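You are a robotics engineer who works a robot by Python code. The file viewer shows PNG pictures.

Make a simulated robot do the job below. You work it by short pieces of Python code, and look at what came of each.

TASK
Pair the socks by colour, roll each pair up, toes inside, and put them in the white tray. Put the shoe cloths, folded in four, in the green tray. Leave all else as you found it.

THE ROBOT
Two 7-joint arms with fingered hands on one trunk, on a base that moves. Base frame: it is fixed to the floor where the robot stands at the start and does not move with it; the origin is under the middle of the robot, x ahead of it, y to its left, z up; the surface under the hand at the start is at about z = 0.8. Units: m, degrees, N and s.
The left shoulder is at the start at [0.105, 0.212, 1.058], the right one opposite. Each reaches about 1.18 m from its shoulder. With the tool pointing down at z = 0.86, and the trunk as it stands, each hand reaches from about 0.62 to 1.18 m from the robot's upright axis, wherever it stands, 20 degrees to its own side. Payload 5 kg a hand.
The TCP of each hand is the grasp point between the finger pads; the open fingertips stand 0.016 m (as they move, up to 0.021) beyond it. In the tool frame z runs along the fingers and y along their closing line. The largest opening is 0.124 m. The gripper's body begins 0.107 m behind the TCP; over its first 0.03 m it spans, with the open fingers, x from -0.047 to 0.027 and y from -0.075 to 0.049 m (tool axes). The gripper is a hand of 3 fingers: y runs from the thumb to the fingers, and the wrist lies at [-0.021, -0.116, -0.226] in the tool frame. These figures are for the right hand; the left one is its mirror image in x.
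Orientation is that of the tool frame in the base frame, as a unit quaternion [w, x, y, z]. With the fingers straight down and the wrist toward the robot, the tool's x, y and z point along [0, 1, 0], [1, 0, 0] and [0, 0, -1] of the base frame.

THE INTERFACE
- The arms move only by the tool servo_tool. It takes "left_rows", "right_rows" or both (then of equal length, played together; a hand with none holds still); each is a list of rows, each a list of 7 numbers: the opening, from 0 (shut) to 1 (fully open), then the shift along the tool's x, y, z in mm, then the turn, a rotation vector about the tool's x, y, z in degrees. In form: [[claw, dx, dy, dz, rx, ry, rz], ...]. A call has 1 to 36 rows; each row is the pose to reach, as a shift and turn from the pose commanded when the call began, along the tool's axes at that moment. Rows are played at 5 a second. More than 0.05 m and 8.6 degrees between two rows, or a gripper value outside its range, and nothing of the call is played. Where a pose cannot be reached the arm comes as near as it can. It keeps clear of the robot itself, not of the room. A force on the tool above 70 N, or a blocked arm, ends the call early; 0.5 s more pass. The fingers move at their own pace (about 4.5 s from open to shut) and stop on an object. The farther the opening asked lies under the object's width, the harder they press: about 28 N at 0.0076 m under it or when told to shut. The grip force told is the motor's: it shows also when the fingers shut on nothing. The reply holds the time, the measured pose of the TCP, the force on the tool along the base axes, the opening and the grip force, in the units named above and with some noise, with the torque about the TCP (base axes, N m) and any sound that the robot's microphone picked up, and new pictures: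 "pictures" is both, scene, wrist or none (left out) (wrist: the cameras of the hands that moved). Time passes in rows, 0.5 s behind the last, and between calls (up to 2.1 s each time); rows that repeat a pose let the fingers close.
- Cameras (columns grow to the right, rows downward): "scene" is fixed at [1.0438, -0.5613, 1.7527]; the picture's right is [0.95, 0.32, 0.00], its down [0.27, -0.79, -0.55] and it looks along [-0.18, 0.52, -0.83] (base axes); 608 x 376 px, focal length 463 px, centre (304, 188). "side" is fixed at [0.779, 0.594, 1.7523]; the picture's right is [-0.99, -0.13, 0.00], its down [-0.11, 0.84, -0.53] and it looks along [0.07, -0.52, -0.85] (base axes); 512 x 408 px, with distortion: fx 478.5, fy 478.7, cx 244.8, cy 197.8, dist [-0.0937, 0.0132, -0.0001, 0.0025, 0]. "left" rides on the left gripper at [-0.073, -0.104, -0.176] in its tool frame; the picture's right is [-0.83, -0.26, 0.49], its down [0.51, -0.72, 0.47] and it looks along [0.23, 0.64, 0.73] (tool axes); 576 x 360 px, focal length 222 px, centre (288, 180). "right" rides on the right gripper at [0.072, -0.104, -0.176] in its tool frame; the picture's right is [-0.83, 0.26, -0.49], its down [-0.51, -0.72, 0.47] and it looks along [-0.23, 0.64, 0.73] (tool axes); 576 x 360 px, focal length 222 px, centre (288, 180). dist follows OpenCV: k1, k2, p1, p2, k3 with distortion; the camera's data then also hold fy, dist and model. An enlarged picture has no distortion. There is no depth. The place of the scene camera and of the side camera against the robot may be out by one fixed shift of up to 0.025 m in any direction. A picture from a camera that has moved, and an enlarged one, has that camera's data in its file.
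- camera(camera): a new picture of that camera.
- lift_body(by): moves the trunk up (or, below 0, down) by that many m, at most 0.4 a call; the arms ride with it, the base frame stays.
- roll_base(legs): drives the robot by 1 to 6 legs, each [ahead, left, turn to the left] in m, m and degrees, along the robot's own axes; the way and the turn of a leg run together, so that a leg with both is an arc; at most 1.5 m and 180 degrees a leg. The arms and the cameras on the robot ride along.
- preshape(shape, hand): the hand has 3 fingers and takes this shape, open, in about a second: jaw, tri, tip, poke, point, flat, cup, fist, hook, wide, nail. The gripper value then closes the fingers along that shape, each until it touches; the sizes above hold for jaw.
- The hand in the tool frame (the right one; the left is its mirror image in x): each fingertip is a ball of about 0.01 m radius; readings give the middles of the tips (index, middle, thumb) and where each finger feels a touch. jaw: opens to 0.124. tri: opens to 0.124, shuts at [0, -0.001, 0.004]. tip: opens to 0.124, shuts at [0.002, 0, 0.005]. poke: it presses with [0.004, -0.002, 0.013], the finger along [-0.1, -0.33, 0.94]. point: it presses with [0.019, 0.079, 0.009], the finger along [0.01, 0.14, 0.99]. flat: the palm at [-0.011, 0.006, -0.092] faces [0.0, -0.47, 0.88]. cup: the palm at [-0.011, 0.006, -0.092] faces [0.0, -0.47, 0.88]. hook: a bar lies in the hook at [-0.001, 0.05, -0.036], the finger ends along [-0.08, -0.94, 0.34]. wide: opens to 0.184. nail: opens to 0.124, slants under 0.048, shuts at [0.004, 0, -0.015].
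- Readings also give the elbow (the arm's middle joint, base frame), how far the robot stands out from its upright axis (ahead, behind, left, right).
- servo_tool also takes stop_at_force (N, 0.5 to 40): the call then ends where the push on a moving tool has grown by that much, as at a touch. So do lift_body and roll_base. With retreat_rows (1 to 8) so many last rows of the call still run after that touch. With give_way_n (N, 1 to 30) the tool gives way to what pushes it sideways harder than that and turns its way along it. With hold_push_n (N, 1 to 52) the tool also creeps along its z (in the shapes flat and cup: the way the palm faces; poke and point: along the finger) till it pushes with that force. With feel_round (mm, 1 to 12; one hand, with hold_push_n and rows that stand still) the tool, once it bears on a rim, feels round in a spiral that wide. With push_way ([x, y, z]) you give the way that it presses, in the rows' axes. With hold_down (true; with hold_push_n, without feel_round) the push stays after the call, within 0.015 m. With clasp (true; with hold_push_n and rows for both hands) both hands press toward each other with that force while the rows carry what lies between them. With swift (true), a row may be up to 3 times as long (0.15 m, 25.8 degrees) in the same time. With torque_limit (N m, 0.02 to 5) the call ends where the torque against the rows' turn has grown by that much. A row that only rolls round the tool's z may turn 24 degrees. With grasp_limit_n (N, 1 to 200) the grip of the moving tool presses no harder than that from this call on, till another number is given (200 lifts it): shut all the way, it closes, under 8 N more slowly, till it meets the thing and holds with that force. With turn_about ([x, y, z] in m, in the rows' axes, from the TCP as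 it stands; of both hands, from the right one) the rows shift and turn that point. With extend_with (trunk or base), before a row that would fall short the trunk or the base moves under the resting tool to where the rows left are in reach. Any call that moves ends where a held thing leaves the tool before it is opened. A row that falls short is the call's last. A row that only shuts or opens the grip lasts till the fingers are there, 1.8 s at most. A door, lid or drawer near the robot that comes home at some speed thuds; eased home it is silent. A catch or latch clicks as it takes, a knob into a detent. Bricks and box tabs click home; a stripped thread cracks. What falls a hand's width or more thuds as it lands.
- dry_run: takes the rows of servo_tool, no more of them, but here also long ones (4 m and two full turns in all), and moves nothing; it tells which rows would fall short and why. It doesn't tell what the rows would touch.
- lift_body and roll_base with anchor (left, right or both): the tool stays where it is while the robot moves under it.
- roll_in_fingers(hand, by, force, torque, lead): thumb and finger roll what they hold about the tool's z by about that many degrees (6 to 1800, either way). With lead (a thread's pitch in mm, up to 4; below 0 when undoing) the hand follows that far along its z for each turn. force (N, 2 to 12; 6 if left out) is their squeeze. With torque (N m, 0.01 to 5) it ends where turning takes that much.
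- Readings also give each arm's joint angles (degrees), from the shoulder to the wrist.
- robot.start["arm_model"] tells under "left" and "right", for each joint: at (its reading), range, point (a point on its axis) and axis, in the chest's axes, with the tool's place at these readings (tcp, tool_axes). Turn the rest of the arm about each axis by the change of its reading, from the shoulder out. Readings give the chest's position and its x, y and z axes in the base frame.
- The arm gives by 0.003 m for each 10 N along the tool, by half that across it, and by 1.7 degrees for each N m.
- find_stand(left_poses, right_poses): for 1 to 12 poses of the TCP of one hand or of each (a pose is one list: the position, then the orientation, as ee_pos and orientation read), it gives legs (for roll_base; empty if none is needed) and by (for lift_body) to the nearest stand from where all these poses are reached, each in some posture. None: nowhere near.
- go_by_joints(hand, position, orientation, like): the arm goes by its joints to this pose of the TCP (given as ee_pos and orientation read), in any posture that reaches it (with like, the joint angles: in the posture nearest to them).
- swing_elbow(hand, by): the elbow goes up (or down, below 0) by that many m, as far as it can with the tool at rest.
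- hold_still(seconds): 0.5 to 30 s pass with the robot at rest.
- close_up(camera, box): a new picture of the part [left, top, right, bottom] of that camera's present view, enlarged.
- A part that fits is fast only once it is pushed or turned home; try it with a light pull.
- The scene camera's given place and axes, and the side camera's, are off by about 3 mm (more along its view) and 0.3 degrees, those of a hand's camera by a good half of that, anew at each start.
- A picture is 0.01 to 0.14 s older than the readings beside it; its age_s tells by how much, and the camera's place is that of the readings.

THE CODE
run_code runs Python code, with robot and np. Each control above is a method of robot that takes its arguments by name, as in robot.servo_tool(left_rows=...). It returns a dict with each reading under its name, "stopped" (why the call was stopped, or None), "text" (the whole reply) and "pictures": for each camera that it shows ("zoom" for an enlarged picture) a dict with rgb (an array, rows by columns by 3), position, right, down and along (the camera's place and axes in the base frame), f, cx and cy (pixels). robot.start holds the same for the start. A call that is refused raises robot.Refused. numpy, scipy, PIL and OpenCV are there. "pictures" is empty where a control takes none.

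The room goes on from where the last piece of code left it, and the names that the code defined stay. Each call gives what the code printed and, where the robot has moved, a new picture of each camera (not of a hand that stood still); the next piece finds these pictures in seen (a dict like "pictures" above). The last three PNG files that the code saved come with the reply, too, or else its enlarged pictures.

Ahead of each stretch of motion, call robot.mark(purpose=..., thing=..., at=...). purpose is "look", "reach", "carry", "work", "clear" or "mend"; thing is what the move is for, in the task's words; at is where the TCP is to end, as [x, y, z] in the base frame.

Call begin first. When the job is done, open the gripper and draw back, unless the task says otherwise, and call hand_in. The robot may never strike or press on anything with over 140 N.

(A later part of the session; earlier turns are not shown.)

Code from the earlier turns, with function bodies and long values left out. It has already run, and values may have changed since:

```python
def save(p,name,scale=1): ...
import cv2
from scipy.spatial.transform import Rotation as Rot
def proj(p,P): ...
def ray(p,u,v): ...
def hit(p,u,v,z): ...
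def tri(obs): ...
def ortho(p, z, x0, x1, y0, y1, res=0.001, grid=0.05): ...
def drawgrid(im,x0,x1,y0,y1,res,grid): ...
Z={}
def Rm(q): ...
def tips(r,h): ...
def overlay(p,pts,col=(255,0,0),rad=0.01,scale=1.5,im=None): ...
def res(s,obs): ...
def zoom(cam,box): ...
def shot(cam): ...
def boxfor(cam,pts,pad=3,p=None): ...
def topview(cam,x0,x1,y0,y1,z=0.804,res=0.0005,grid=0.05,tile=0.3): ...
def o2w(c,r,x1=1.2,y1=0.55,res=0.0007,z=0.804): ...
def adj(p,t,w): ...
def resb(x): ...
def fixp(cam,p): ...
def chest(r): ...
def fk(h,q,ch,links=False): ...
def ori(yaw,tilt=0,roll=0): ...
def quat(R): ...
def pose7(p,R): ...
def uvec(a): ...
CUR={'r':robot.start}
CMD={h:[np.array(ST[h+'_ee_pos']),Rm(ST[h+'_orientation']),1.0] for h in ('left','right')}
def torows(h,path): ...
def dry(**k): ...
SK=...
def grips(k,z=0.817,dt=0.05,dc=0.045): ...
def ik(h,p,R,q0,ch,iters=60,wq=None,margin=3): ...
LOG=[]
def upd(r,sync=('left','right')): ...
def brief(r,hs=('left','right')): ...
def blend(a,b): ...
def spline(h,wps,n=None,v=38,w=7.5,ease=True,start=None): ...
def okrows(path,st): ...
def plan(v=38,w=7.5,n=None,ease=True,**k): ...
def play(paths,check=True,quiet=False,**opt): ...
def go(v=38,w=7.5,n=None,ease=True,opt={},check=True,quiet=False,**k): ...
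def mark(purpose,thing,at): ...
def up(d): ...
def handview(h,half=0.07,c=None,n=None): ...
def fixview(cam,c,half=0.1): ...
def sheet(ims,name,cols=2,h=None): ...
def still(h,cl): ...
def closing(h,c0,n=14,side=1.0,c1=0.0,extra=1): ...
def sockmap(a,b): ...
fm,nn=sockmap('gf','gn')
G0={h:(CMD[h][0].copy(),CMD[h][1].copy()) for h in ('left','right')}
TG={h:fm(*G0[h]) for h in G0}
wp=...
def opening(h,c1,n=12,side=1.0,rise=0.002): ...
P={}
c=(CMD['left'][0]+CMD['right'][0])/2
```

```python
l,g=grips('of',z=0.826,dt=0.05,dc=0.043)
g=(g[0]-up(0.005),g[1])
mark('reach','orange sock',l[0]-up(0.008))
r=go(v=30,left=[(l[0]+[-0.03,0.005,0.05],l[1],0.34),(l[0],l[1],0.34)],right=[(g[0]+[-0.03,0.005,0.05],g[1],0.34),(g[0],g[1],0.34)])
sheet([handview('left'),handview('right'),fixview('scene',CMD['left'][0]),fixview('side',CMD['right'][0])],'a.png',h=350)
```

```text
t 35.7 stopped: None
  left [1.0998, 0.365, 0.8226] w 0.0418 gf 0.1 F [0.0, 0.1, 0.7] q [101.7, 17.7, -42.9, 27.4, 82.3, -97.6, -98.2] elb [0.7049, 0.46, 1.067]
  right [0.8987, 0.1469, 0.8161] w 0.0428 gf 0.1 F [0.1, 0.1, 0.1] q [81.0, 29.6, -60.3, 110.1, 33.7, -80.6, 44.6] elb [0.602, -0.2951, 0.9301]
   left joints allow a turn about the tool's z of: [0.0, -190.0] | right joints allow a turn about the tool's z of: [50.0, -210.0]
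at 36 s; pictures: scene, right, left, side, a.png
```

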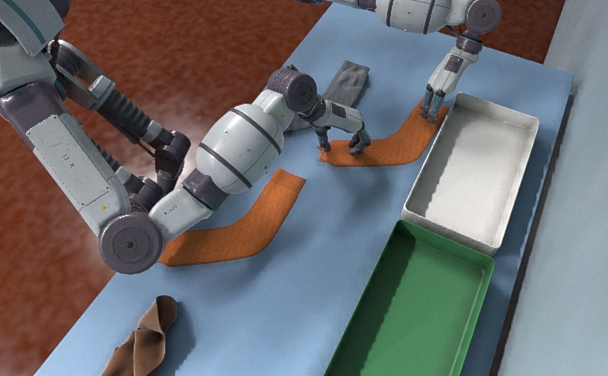

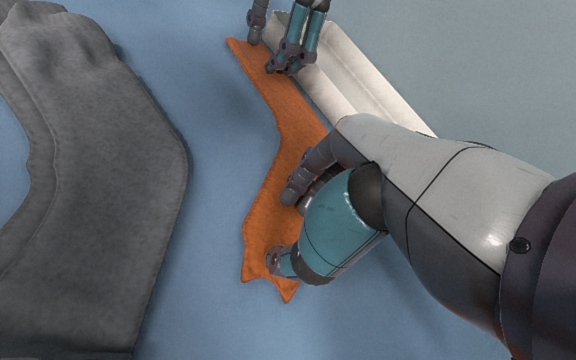

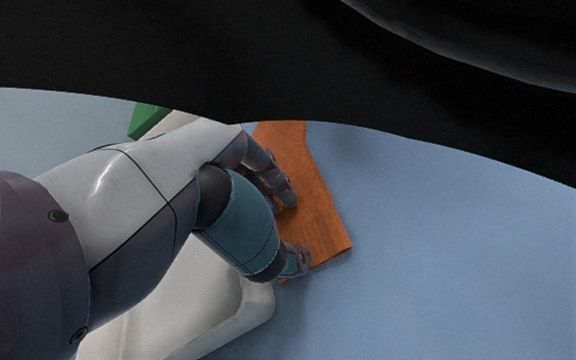

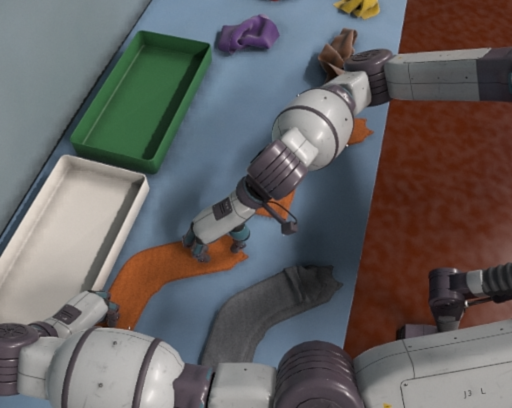

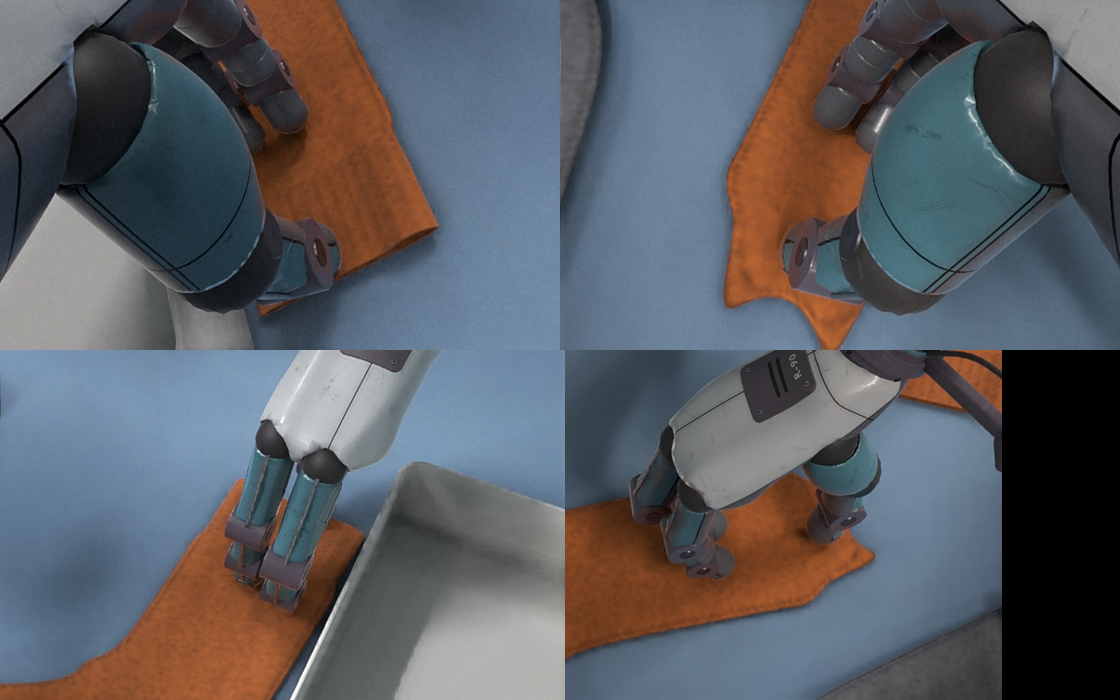

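```python
def cmdest(r,h):
    R=Rm(r[h+'_orientation']); Ft=R.T@np.array(r[h+'_contact_force'])
    if np.linalg.norm(Ft)<1.6: Ft=Ft*0
    return np.array(r[h+'_ee_pos'])-R@(Ft*np.array([0.00015,0.00015,0.0003]))
def play(paths,check=True,quiet=False,**opt):
    n=len(next(iter(paths.values()))); i=0
    if check and n<=36:
        t=robot.dry_run(**{h+'_rows':torows(h,p) for h,p in paths.items()})['text']
        if 'fall short' in t:
            print('NOT PLAYED:',t); raise RuntimeError('short')
    while i<n:
        m=n-i if n-i<=36 else min(36,int(np.ceil((n-i)/np.ceil((n-i)/36))))
        r=robot.servo_tool(**{h+'_rows':torows(h,p[i:i+m]) for h,p in paths.items()},**opt)
        CUR['r']=r; LOG.append(r)
        for h,p in paths.items():
            last=p[i+m-1]; Rmeas=Rm(r[h+'_orientation'])
            ea=np.degrees(np.linalg.norm(Rot.from_matrix(Rmeas.T@last[1]).as_rotvec()))
            light=np.linalg.norm(r[h+'_contact_force'])<1.6
            CMD[h]=[cmdest(r,h),Rmeas if (r['stopped'] or ea>2.5 or (light and ea>0.7)) else last[1],last[2]]
        i+=m
        if r['stopped']: break
    if not quiet: brief(r,tuple(paths))
    return r
for h in ('left','right'): CMD[h][0]=cmdest(CUR['r'],h)
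r=play({h:still(h,[0.34]*4)+closing(h,0.34,n=11) for h in ('left','right')},check=False,hold_push_n=6)
fm,nn=sockmap('of','on')
G0={h:(np.array(r[h+'_ee_pos']),CMD[h][1].copy()) for h in ('left','right')}
TG={h:fm(*G0[h]) for h in G0}; print({h:TG[h][0].round(4) for h in TG},nn)
wp={}
for h in G0:
    p0,Q0=G0[h]; p1,Q1=TG[h]
    wp[h]=[(p0+up(0.05)-nn*0.003,Q0,0),(p0+up(0.135)+[-0.025,-0.015,0],Q0,0),(p1+nn*0.115+up(0.135),Q1,0)]
wp2={h:[(TG[h][0]+nn*0.105+up(0.09),TG[h][1],0),(TG[h][0]+nn*0.065+up(0.06),TG[h][1],0),(TG[h][0]+nn*0.02+up(0.025),TG[h][1],0),(TG[h][0]-nn*0.002+up(0.006),TG[h][1],0)] for h in TG}
print(dry(**{h:wp[h]+wp2[h]+[(TG[h][0]-TG[h][1][:,1]*0.02,TG[h][1],0.3)] for h in TG}))
sheet([handview('left'),handview('right')],'a.png',h=350)
```

```text
t 39.4 stopped: None
  left [1.0952, 0.3478, 0.8172] w 0.0062 gf 27.9 F [0.1, 0.2, 6.5] q [99.7, 18.0, -42.4, 31.5, 82.1, -96.8, -95.6] elb [0.7002, 0.4619, 1.0519]
  right [0.9152, 0.1531, 0.8094] w 0.005 gf 27.8 F [0.4, -0.8, 7.0] q [81.1, 28.2, -60.3, 107.0, 33.3, -78.9, 43.4] elb [0.6069, -0.285, 0.9281]
   left_mean force: [-0.01, 0.43, 6.17] | right_mean force: [-0.72, -0.56, 6.63] | left joints allow a turn about the tool's z of: [10.0, -190.0] | right joints allow a turn about the tool's z of: [120.0, -210.0]
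{'left': array([ 0.8046, -0.0131,  0.8172]), 'right': array([ 0.6457, -0.2254,  0.8094])} [ 0.79781094 -0.60290771  0.        ]
every row is in reach
left fingertips at the last pose, as now bent (base frame): [[0.8, 0.0, 0.812], [0.821, -0.004, 0.812], [0.809, 0.01, 0.815]]
right fingertips at the last pose, as now bent (base frame): [[0.634, -0.22, 0.805], [0.64, -0.244, 0.807], [0.622, -0.235, 0.808]]
at 39 s; pictures: scene, right, left, side, a.png
```

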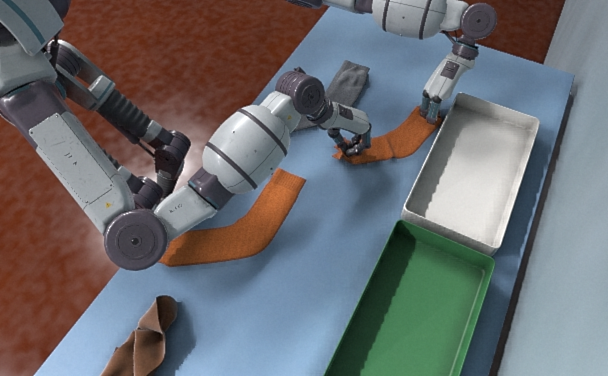

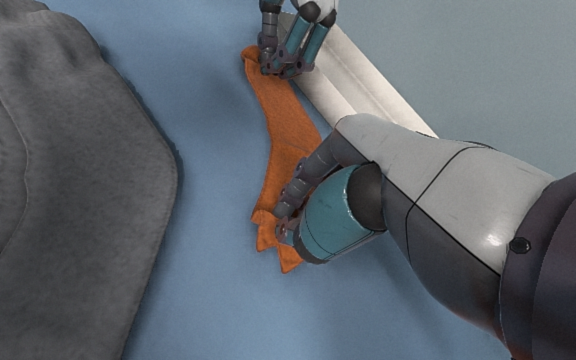

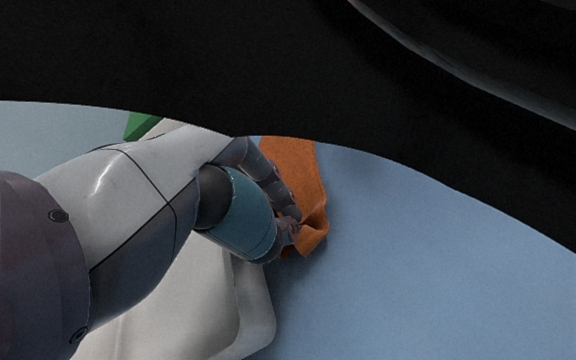

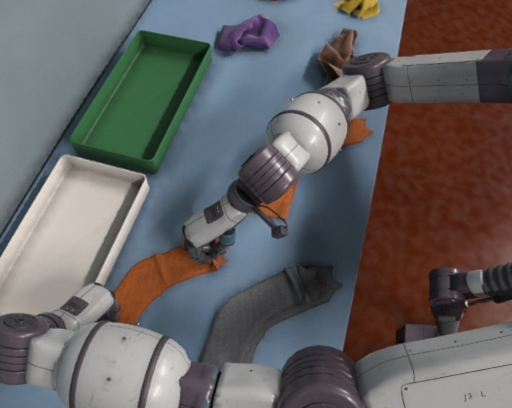

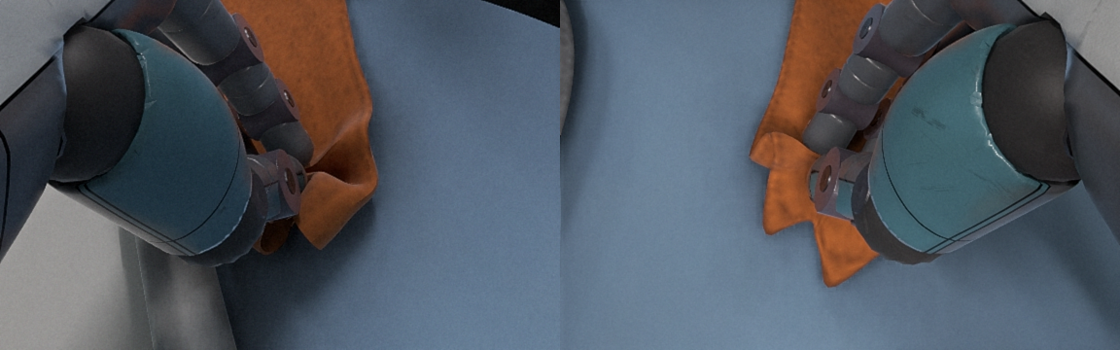

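```python
mark('carry','orange sock',TG['left'][0])
wp={}
for h in G0:
    p0,Q0=G0[h]; p1,Q1=TG[h]
    wp[h]=[(p0+up(0.05)-nn*0.003,Q0,0),(p0+up(0.145)+[-0.03,-0.02,0],Q0,0),(p1+nn*0.125+up(0.14),Q1,0)]
r=go(v=32,**wp)
assert r['left_width']>0.002 and r['right_width']>0.0015
wp2={h:[(TG[h][0]+nn*0.115+up(0.095),TG[h][1],0),(TG[h][0]+nn*0.07+up(0.06),TG[h][1],0),(TG[h][0]+nn*0.02+up(0.025),TG[h][1],0),(TG[h][0]-nn*0.004+up(0.007),TG[h][1],0)] for h in TG}
r=go(v=20,**wp2)
c=(CMD['left'][0]+CMD['right'][0])/2
sheet([fixview('scene',c,0.17),fixview('side',c,0.17)],'a.png',h=500)
```

```text
t 44.4 stopped: None
  left [0.9051, -0.0886, 0.9551] w 0.0028 gf 27.5 F [0.4, -0.6, 0.1] q [94.7, 4.7, -51.4, 80.2, 76.6, -87.0, -34.2] elb [0.6993, 0.3481, 1.0]
  right [0.7453, -0.3006, 0.9485] w 0.0 gf 27.7 F [0.0, 0.1, -0.2] q [62.0, 98.6, -38.2, 125.8, 87.9, -43.5, 7.0] elb [0.2572, -0.563, 1.2471]
   left joints allow a turn about the tool's z of: [130.0, -110.0] | right joints allow a turn about the tool's z of: [90.0, -190.0]
Traceback (most recent call last):
  File "code25", line 7, in <module>
    assert r['left_width']>0.002 and r['right_width']>0.0015
           ^^^^^^^^^^^^^^^^^^^^^^^^^^^^^^^^^^^^^^^^^^^^^^^^^
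AssertionError
at 45 s; pictures: scene, right, left, side
```

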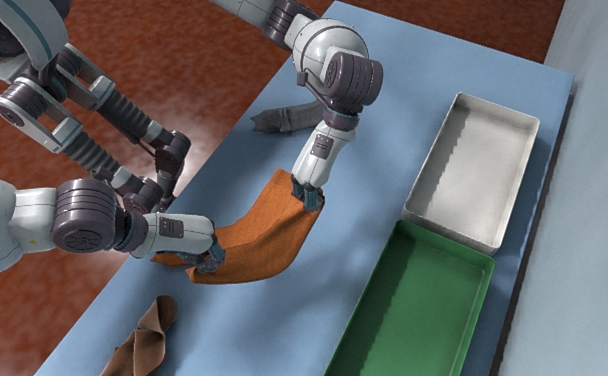

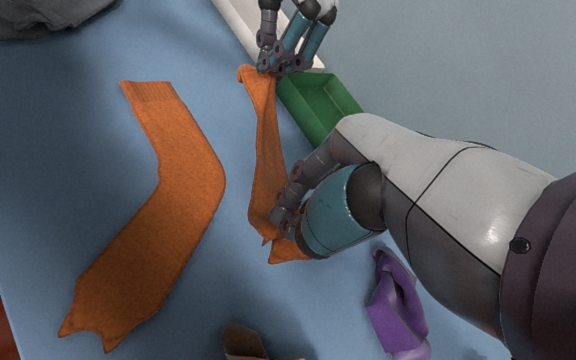

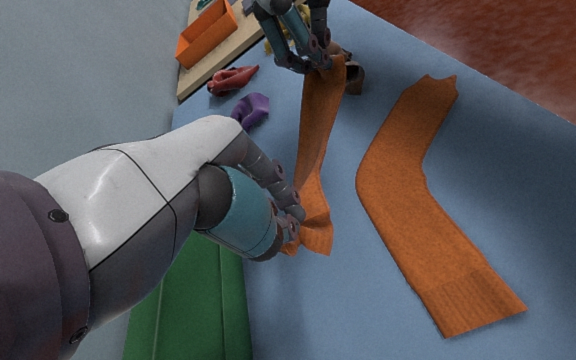

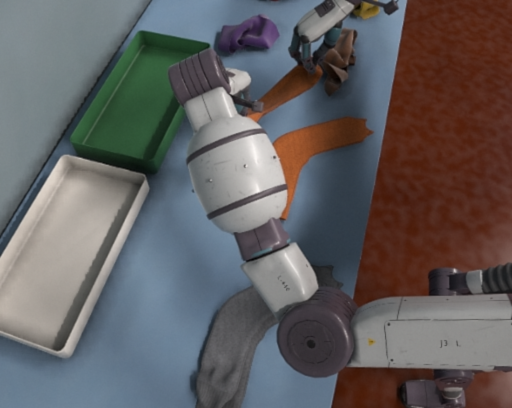

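```python
Z['other']=zoom('left',[160,0,320,135]); save(Z['other'],'b.png',1.6)
wp2={h:[(TG[h][0]+nn*0.115+up(0.095),TG[h][1],0),(TG[h][0]+nn*0.07+up(0.06),TG[h][1],0),(TG[h][0]+nn*0.02+up(0.025),TG[h][1],0),(TG[h][0]-nn*0.004+up(0.007),TG[h][1],0)] for h in TG}
r=go(v=20,**wp2)
c=(CMD['left'][0]+CMD['right'][0])/2
sheet([fixview('scene',c,0.17),fixview('side',c,0.17)],'a.png',h=500)
```

```text
t 47.8 stopped: None
  left [0.8008, -0.0106, 0.8245] w 0.0028 gf 28.0 F [0.9, -0.6, 1.6] q [78.6, 17.9, -54.1, 101.2, 71.9, -81.6, -31.6] elb [0.618, 0.457, 0.8979]
  right [0.6422, -0.222, 0.8187] w 0.0 gf 27.9 F [1.3, -1.1, 6.2] q [54.7, 98.9, -54.2, 139.6, 47.9, -32.2, 38.2] elb [0.259, -0.563, 1.2419]
   left joints allow a turn about the tool's z of: [160.0, -110.0] | right joints allow a turn about the tool's z of: [20.0, -10.0]
at 48 s; pictures: scene, right, left, side, b.png, a.png
```

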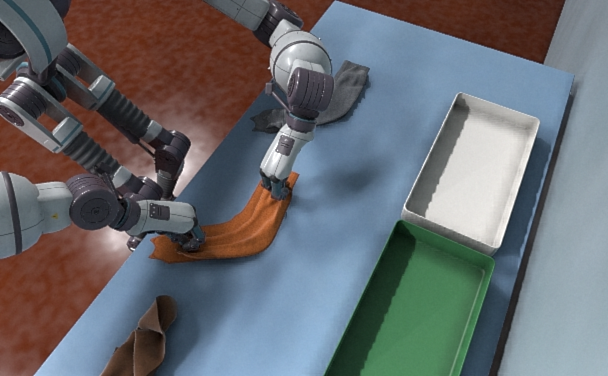

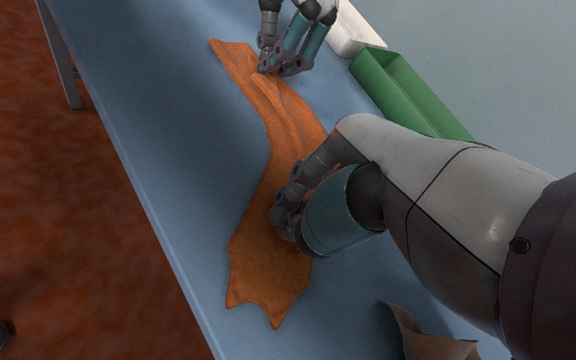

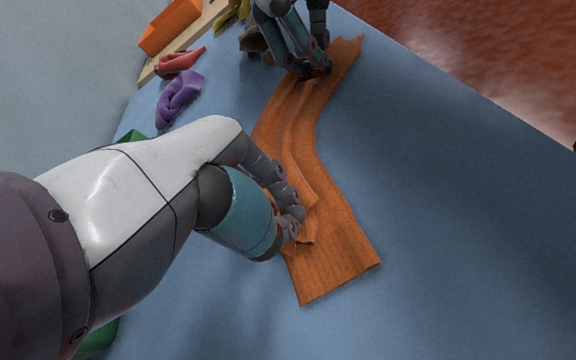

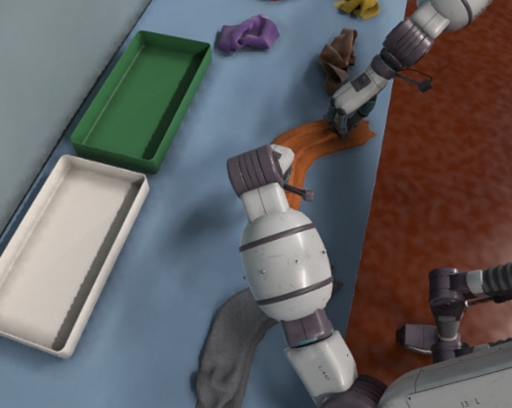

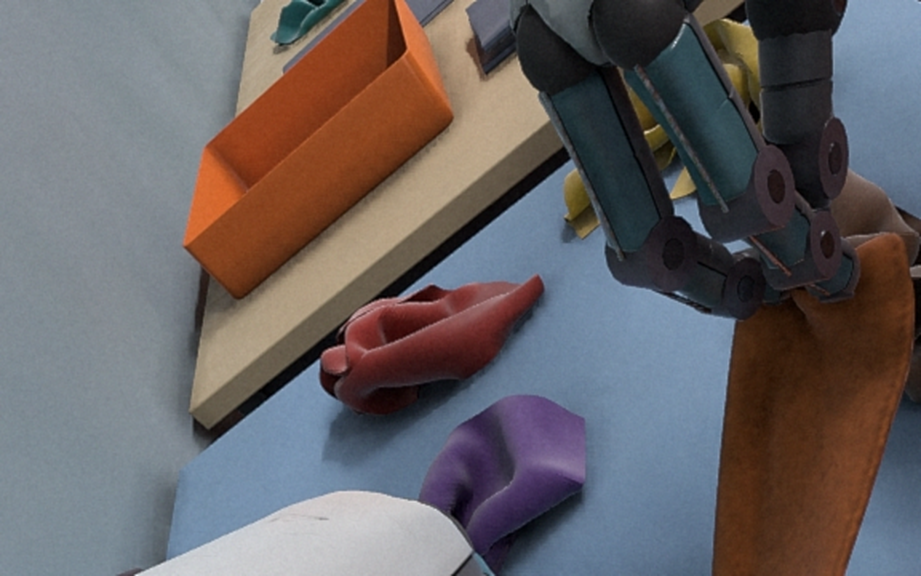

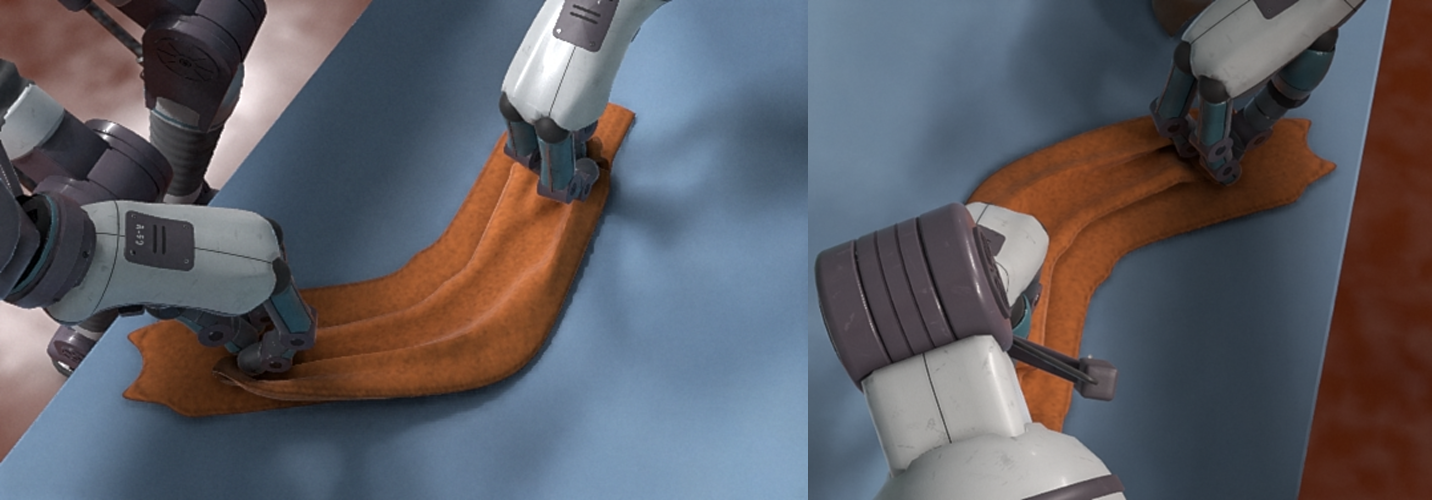

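```python
sheet([zoom('left',[220,20,400,140]),zoom('left',[220,150,400,270]),zoom('right',[200,20,380,140]),zoom('right',[200,160,380,280])],'a.png',h=420)
```

```text
at 48 s; pictures: a.png
```

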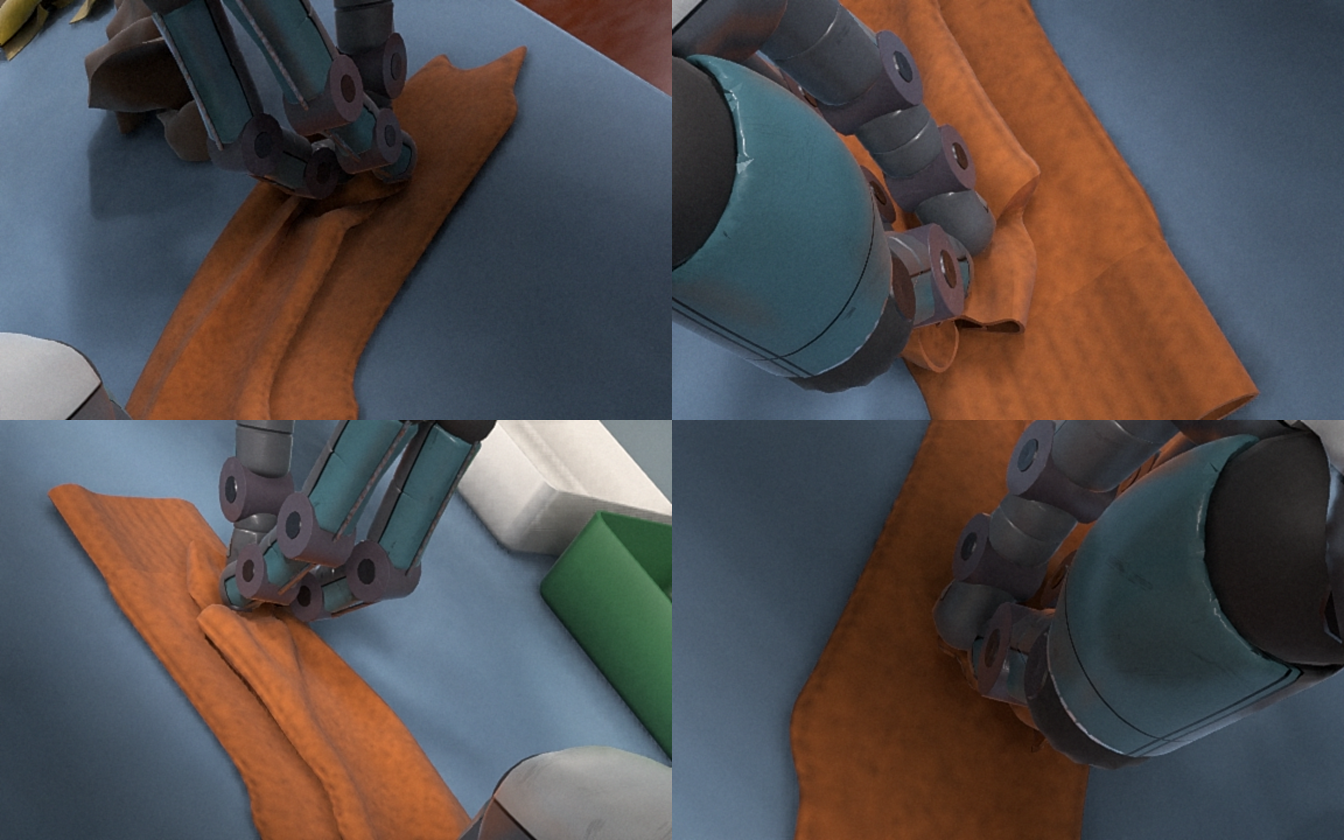

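```python
P={}
for h in ('left','right'):
    a=opening(h,0.36,n=10,rise=0.0 if h=='left' else 0.002); a+= [a[-1]]
    P[h]=a+spline(h,[(a[-1][0]+up(0.08)+([0,0.03,0] if h=='left' else [0.01,0,0]),a[-1][1],0.36)],n=5,start=a[-1])
mark('clear','orange sock',P['left'][-1][0])
r=play(P)
c=np.array([0.72,-0.12,0.8])
sheet([fixview('scene',c,0.17),fixview('side',c,0.17),handview('right',0.1,c=[0.64,-0.22,0.8]),handview('left',0.1,c=[0.8,-0.01,0.8])],'a.png',h=450)
```

```text
t 51.8 stopped: None
  left [0.803, 0.0386, 0.9047] w 0.0456 gf 0.1 F [0.1, -0.6, 0.3] q [82.7, 21.7, -49.2, 106.0, 78.3, -87.2, -28.9] elb [0.6321, 0.489, 0.9311]
  right [0.6346, -0.2306, 0.8989] w 0.0446 gf 0.2 F [0.0, 0.0, -0.2] q [56.4, 108.2, -47.0, 143.0, 64.7, -30.9, 30.7] elb [0.226, -0.549, 1.3141]
   left joints allow a turn about the tool's z of: [160.0, -100.0] | right joints allow a turn about the tool's z of: [0.0, -10.0]
at 52 s; pictures: scene, right, left, side, a.png
```

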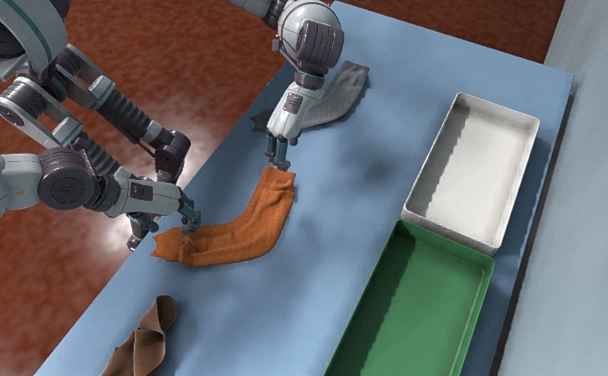

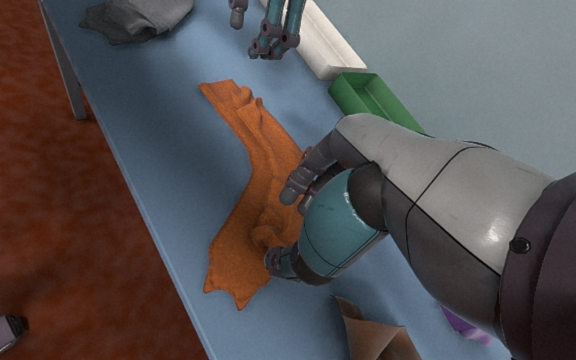

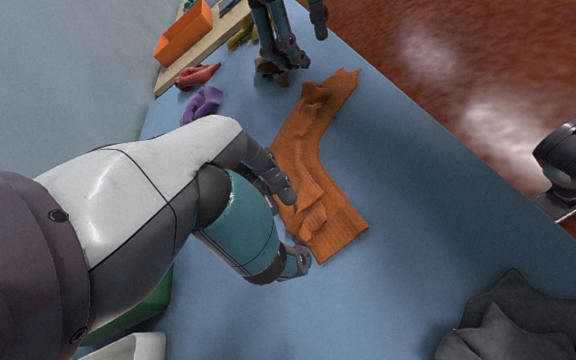

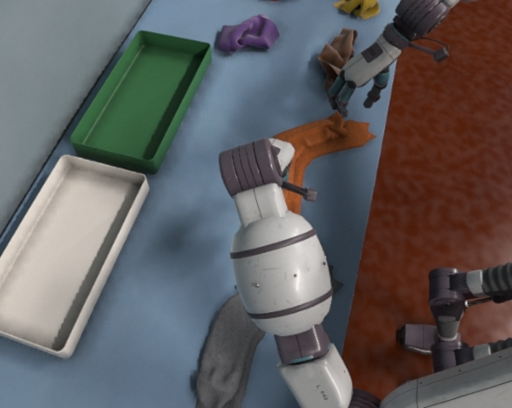

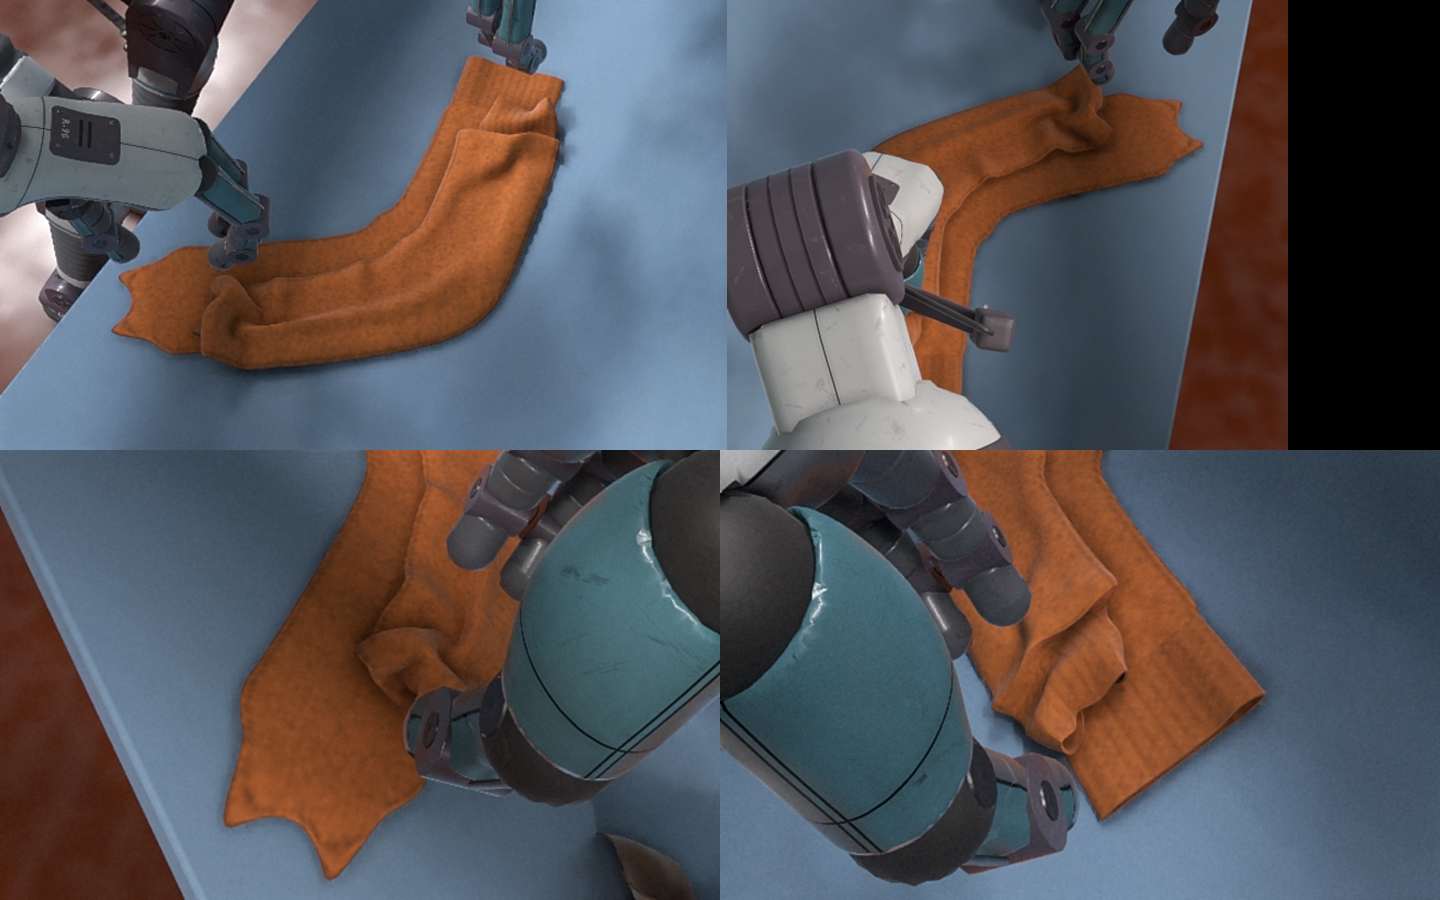

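```python
cc,CC=chest(CUR['r']); bx,by,_=CUR['r']['robot x, y, heading']
def flatpose(tipxy,yaw,zp,tilt=28):
    # tipxy: where the point 0.13 m ahead of the palm centre is; zp: height of the palm plane there
    R=ori(yaw,tilt); loc=np.array([-0.004,0.006,-0.092])+0.13*np.array([0,0.883,0.469])
    return np.array([tipxy[0],tipxy[1],zp])-R@loc,R
tests={'o pinch':(np.array([0.6,-0.245,0.812]),ori(25)),'o turn':(np.array([0.69,-0.2,0.835]),ori(25,-55)),
 'o flat0':flatpose([0.68,-0.21],25,0.83),'o flat1':flatpose([0.88,-0.11],35,0.84),'o flat2':flatpose([0.79,-0.13],80,0.845),'o flat3':flatpose([0.83,0.15],82,0.855),
 'g pinch':(np.array([0.68,0.175,0.812]),ori(30)),'g turn':(np.array([0.76,0.22,0.835]),ori(30,-55)),
 'g flat0':flatpose([0.75,0.215],30,0.83),'g flat1':flatpose([0.93,0.33],40,0.84),'g flat2':flatpose([0.85,0.3],84,0.845),'g flat3':flatpose([0.87,0.58],86,0.855)}
q0=np.array([66,75,-45,107,80,-50,-8.])
for b in ([0.03,0.14],[-0.03,0.1],[0.08,0.25]):
    print('base',b); ch=(cc+[b[0]-bx,b[1]-by,0],CC)
    for k,(p,R) in tests.items():
        q,ep,er,pts=ik('right',p,R,q0,ch); print('  %-8s'%k,q.round(0),round(ep,3),round(er,1),'elbow',pts[3].round(2),'wrist',pts[5].round(2))
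```

```text
base [0.03, 0.14]
  o pinch  [ 57.  88. -47. 125.  63. -39.  21.] 0.0 0.0 elbow [ 0.15 -0.55  1.16] wrist [ 0.5  -0.31  1.04]
  o turn   [  92.   47.  -63.   87.   74. -112.   11.] 0.0 0.0 elbow [ 0.43 -0.4   1.04] wrist [ 0.81 -0.17  1.06]
  o flat0  [ 43.  90. -57. 122. 115.  18. -44.] 0.0 0.0 elbow [ 0.13 -0.55  1.17] wrist [ 0.42 -0.35  0.89]
  o flat1  [ 59.  62. -46. 100.  80. -17. -19.] 0.0 0.0 elbow [ 0.25 -0.48  0.98] wrist [ 0.64 -0.3   0.9 ]
  o flat2  [ 67.  52. -37.  71. 126. -74. -88.] 0.0 0.0 elbow [ 0.31 -0.44  0.96] wrist [ 0.75 -0.43  0.91]
  o flat3  [ 73.  36. -45.  80. 110. -60. -70.] 0.0 0.0 elbow [ 0.4  -0.33  0.91] wrist [ 0.81 -0.15  0.92]
  g pinch  [ 76.  31. -59. 119.  34. -81.  39.] 0.0 0.0 elbow [ 0.43 -0.29  0.91] wrist [0.59 0.1  1.04]
  g turn   [ 100.    2.  -69.   57.   68. -112.   21.] 0.0 0.0 elbow [ 0.56 -0.06  1.04] wrist [0.87 0.26 1.06]
  g flat0  [ 48.  33. -49. 122.   1. -49.  38.] 0.0 0.0 elbow [ 0.26 -0.31  0.8 ] wrist [0.5  0.05 0.89]
  g flat1  [ 70.  19. -54.  91.  25. -37.  18.] 0.0 0.0 elbow [ 0.42 -0.2   0.85] wrist [0.71 0.12 0.9 ]
  g flat2  [ 77.  22. -49.  73. 102. -57. -66.] 0.0 0.0 elbow [ 0.46 -0.23  0.9 ] wrist [ 0.84 -0.    0.91]
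  g flat3  [ 87.  -7. -53.  44.  96. -51. -68.] 0.0 0.0 elbow [0.51 0.01 0.95] wrist [0.87 0.28 0.92]
base [-0.03, 0.1]
  o pinch  [ 63.  76. -46. 120.  61. -50.  20.] 0.0 0.0 elbow [ 0.15 -0.57  1.09] wrist [ 0.5  -0.31  1.04]
  o turn   [  96.   38.  -65.   76.   72. -112.    8.] 0.0 0.0 elbow [ 0.42 -0.38  1.04] wrist [ 0.81 -0.17  1.06]
  o flat0  [ 18.  71. -17. 119.  20. -13.  41.] 0.0 0.0 elbow [ 0.05 -0.56  1.02] wrist [ 0.42 -0.35  0.89]
  o flat1  [ 64.  53. -46.  93.  76. -22. -18.] 0.0 0.0 elbow [ 0.24 -0.48  0.95] wrist [ 0.64 -0.3   0.9 ]
  o flat2  [ 74.  44. -39.  62. 121. -76. -87.] 0.0 0.0 elbow [ 0.31 -0.43  0.95] wrist [ 0.75 -0.43  0.91]
  o flat3  [ 78.  27. -45.  67. 108. -62. -72.] 0.0 0.0 elbow [ 0.39 -0.31  0.92] wrist [ 0.81 -0.15  0.92]
  g pinch  [ 80.  25. -60. 108.  35. -79.  36.] 0.0 0.0 elbow [ 0.4  -0.28  0.91] wrist [0.59 0.1  1.04]
  g turn   [ 106.  -13.  -68.   25.   63. -106.    6.] 0.0 0.0 elbow [0.5  0.03 1.09] wrist [0.87 0.26 1.06]
  g flat0  [ 55.  27. -51. 114.   3. -49.  37.] 0.0 0.0 elbow [ 0.25 -0.3   0.8 ] wrist [0.5  0.05 0.89]
  g flat1  [ 75.  13. -55.  78.  29. -33.  14.] 0.0 0.0 elbow [ 0.4  -0.19  0.87] wrist [0.71 0.12 0.9 ]
  g flat2  [ 83.  13. -48.  57. 103. -59. -72.] 0.0 0.0 elbow [ 0.44 -0.19  0.92] wrist [ 0.84 -0.    0.91]
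  g flat3  [100. -20. -75.  10. 135. -49. -91.] 0.011 3.4 elbow [0.46 0.08 1.05] wrist [0.84 0.27 0.92]
base [0.08, 0.25]
  o pinch  [ 52. 103. -52. 121.  86. -21.  -1.] 0.0 0.0 elbow [ 0.15 -0.43  1.28] wrist [ 0.5  -0.31  1.04]
  o turn   [  86.   58.  -57.   92.   73. -111.    4.] 0.0 0.0 elbow [ 0.4  -0.35  1.05] wrist [ 0.81 -0.17  1.06]
  o flat0  [ 41. 100. -64. 115.  76.  27.  -2.] 0.0 0.0 elbow [ 0.17 -0.44  1.25] wrist [ 0.42 -0.35  0.89]
  o flat1  [ 44.  70. -33.  98. 118. -18. -56.] 0.0 0.0 elbow [ 0.23 -0.4   1.02] wrist [ 0.64 -0.3   0.9 ]
  o flat2  [ 63.  59. -35.  67. 132. -81. -96.] 0.0 0.0 elbow [ 0.32 -0.36  0.99] wrist [ 0.75 -0.43  0.91]
  o flat3  [ 67.  47. -41.  85. 117. -63. -75.] 0.0 0.0 elbow [ 0.39 -0.29  0.93] wrist [ 0.81 -0.15  0.92]
  g pinch  [ 70.  46. -55. 129.  39. -76.  38.] 0.0 0.0 elbow [ 0.4  -0.29  0.94] wrist [0.59 0.1  1.04]
  g turn   [  99.   19.  -72.   78.   75. -112.   27.] 0.0 0.0 elbow [ 0.59 -0.08  1.03] wrist [0.87 0.26 1.06]
  g flat0  [ 38.  48. -41. 130.   3. -41.  41.] 0.0 0.0 elbow [ 0.23 -0.3   0.86] wrist [0.5  0.05 0.89]
  g flat1  [ 64.  32. -50. 103.  31. -36.  17.] 0.0 0.0 elbow [ 0.41 -0.2   0.85] wrist [0.71 0.12 0.9 ]
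  g flat2  [ 72.  35. -47.  83. 108. -58. -68.] 0.0 0.0 elbow [ 0.45 -0.21  0.9 ] wrist [ 0.84 -0.    0.91]
  g flat3  [ 80.  10. -55.  70.  94. -51. -58.] 0.0 0.0 elbow [ 0.53 -0.01  0.9 ] wrist [0.87 0.28 0.92]
at 52 s; pictures: none, as the robot has not moved
```

```python
mark('reach','orange socks',[0.61,-0.243,0.815])
r=upd(robot.roll_base(legs=[[-0.15,0.02,0]],anchor='right')); brief(r); print(r['robot x, y, heading'])
def edgecheck(h,ref,box,z=0.804,res=0.0005):
    im=topview(h,*box,z=z,res=res,grid=0,tile=0.5)
    e=cv2.Canny(cv2.GaussianBlur(ref,(0,0),1.5),20,50); im[e>0]=(255,255,0)
    return drawgrid(im,*box,res,0.05)
box=(0.54,0.88,-0.32,0.08)
T1=topview('scene',*box,z=0.806,grid=0)
sheet([drawgrid(T1,*box,0.0005,0.05),edgecheck('right',T1,box,z=0.8)],'a.png',h=680)
```

```text
t 55.8 stopped: None
  left [0.6555, 0.0568, 0.9046] w 0.0456 gf 0.1 F [0.3, -0.2, 0.3] q [82.7, 21.6, -49.2, 105.8, 78.3, -87.3, -28.9] elb [0.4841, 0.507, 0.931]
  right [0.6365, -0.2322, 0.8986] w 0.0446 gf 0.1 F [0.0, 0.1, 0.4] q [57.4, 83.6, -32.6, 123.7, 74.6, -52.4, 13.4] elb [0.17, -0.5411, 1.141]
[0.0299, 0.1454, 0.1]
at 56 s; pictures: scene, left, side, a.png
```

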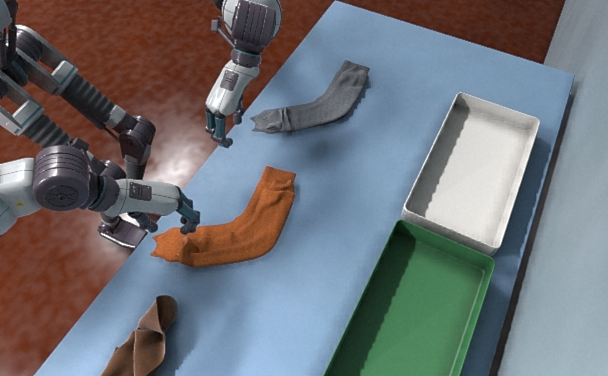

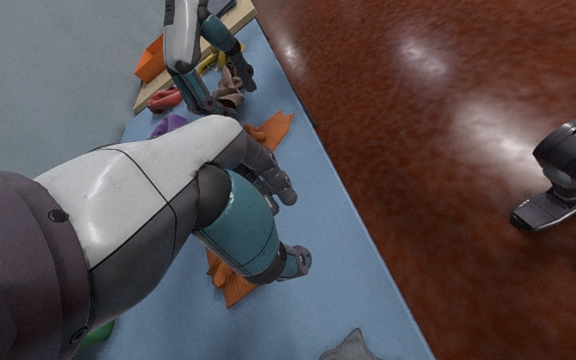

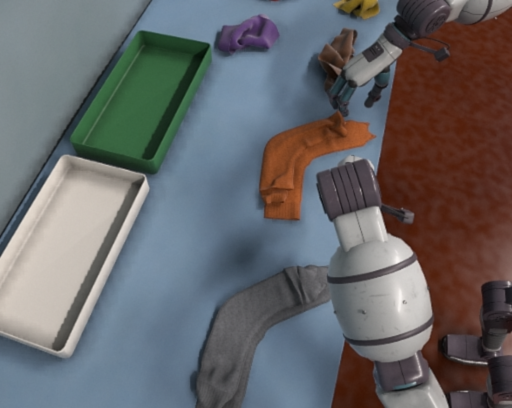

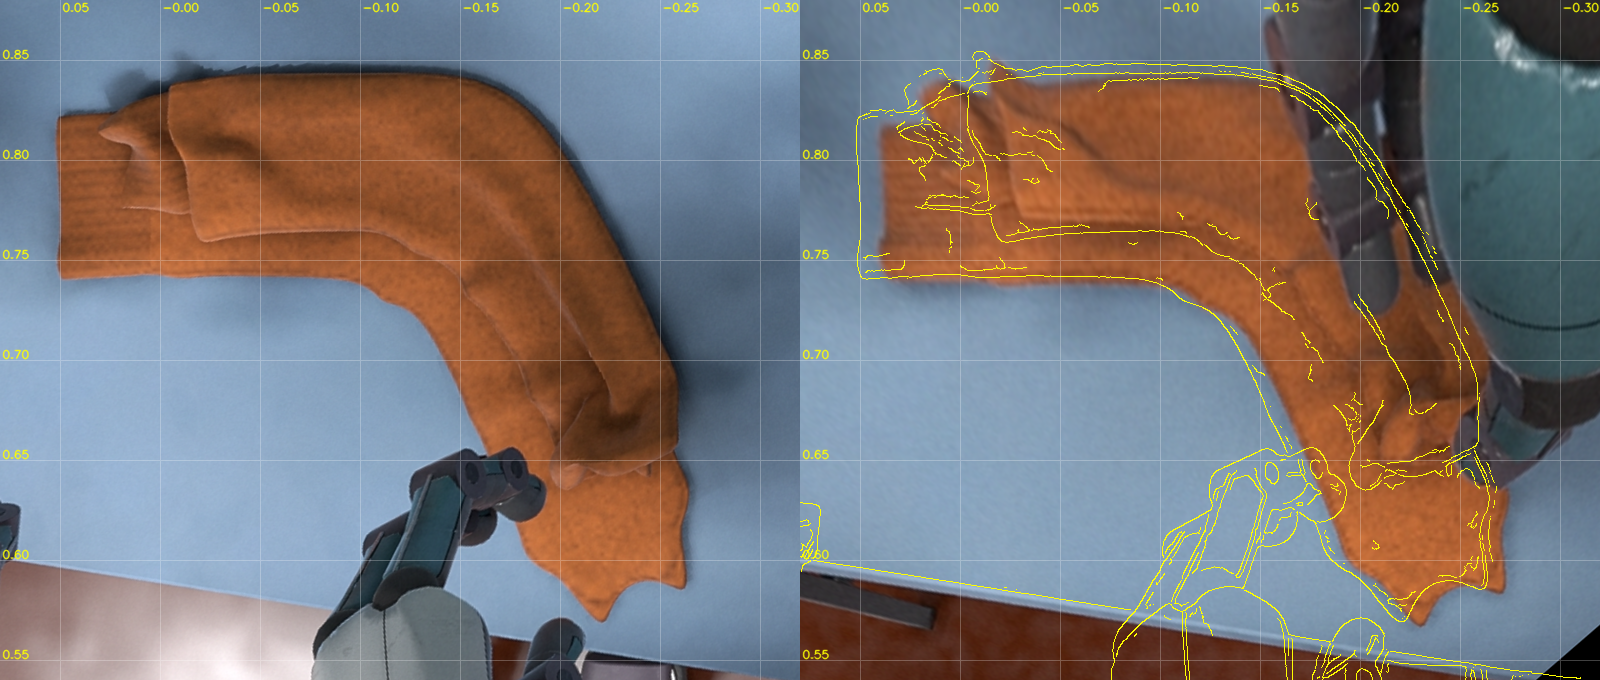

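```python
OFF={'right':np.array([-0.002,-0.007,-0.004]),'left':np.array([0.0,0.0,0.001])}
f0=uvec(22); toe=np.array([0.578,-0.2415,0])
p=toe+f0*0.027+OFF['right']+up(0.823)
mark('reach','orange socks',p-up(0.007))
r=go(v=30,right=[(p+up(0.02),ori(22),0.23),(p,ori(22),0.23)],left=[(np.array([0.62,0.2,0.97]),ori(-60),0.36),(np.array([0.62,0.36,1.0]),ori(-30),0.36)])
r=play({'right':still('right',[0.23]*3)+closing('right',0.23,n=8)},check=False,hold_push_n=5)
def views(c,h='right',half=0.09,name='a.png',H=400):
    sheet([fixview('scene',c,half),fixview('side',c,half),handview(h,half*0.8,c=c)],name,cols=3,h=H)
views(CMD['right'][0])
```

```text
t 58.6 stopped: None
  right [0.6011, -0.239, 0.8191] w 0.0279 gf 0.1 F [0.5, 0.2, 0.3] q [48.6, 87.9, -37.8, 126.5, 60.7, -40.7, 25.9] elb [0.15, -0.5438, 1.1631]
  left [0.6195, 0.36, 0.9995] w 0.0456 gf 0.0 F [0.2, -0.2, 0.4] q [69.7, 56.7, -24.2, 133.7, 66.4, -88.3, 25.5] elb [0.3102, 0.7481, 0.9991]
   left joints allow a turn about the tool's z of: [210.0, -140.0] | right joints allow a turn about the tool's z of: [130.0, -200.0]
t 61.7 stopped: None
  right [0.6112, -0.2332, 0.8121] w 0.0047 gf 28.3 F [-0.3, 0.4, 4.5] q [49.2, 85.1, -37.5, 125.3, 60.0, -42.5, 25.1] elb [0.157, -0.5419, 1.1421]
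   left_mean force: [0.2, -0.44, 0.2] | right_mean force: [-0.21, 0.07, 4.28] | right joints allow a turn about the tool's z of: [130.0, -200.0]
at 62 s; pictures: scene, right, left, side, a.png
```

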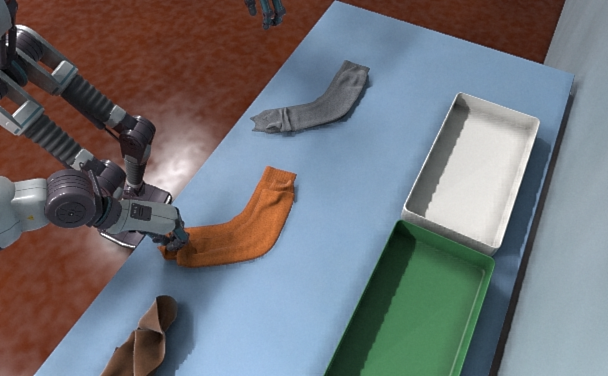

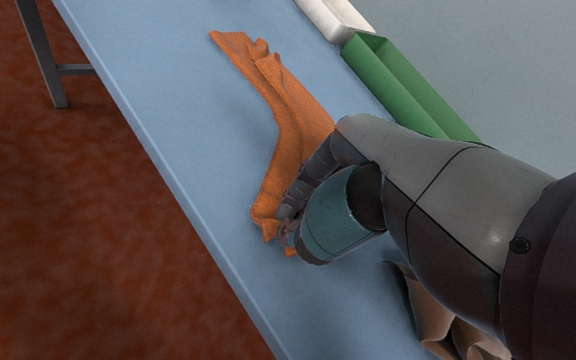

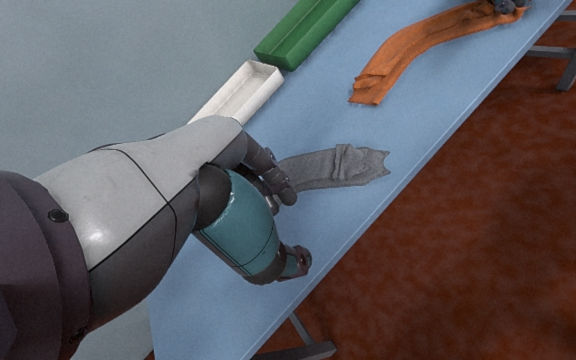

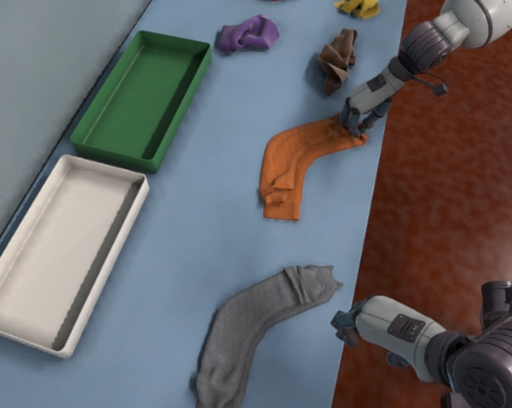

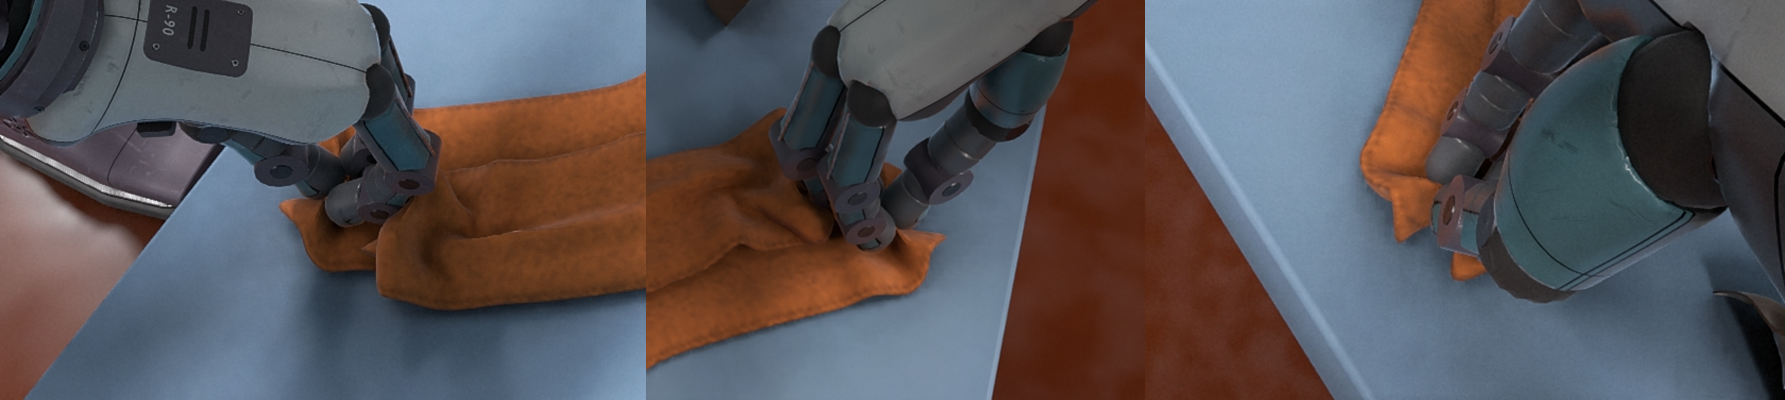

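```python
p0=np.array(CUR['r']['right_ee_pos'])
mark('work','orange socks',p0+f0*0.08+up(0.028))
r=go(v=14,w=6,right=[(p0+f0*0.008+up(0.025),ori(22,-8),0),(p0+f0*0.04+up(0.045),ori(22,-28),0),(p0+f0*0.068+up(0.04),ori(22,-45),0),(p0+f0*0.08+up(0.028),ori(22,-52),0)])
views(CMD['right'][0]-f0*0.02-up(0.02))
```

```text
t 64.8 stopped: None
  right [0.6858, -0.2041, 0.8392] w 0.0047 gf 27.9 F [0.0, 0.4, 0.3] q [90.9, 49.1, -61.0, 89.8, 74.6, -110.0, 13.7] elb [0.412, -0.4082, 1.04]
   right joints allow a turn about the tool's z of: [110.0, -90.0]
at 65 s; pictures: scene, right, side, a.png
```

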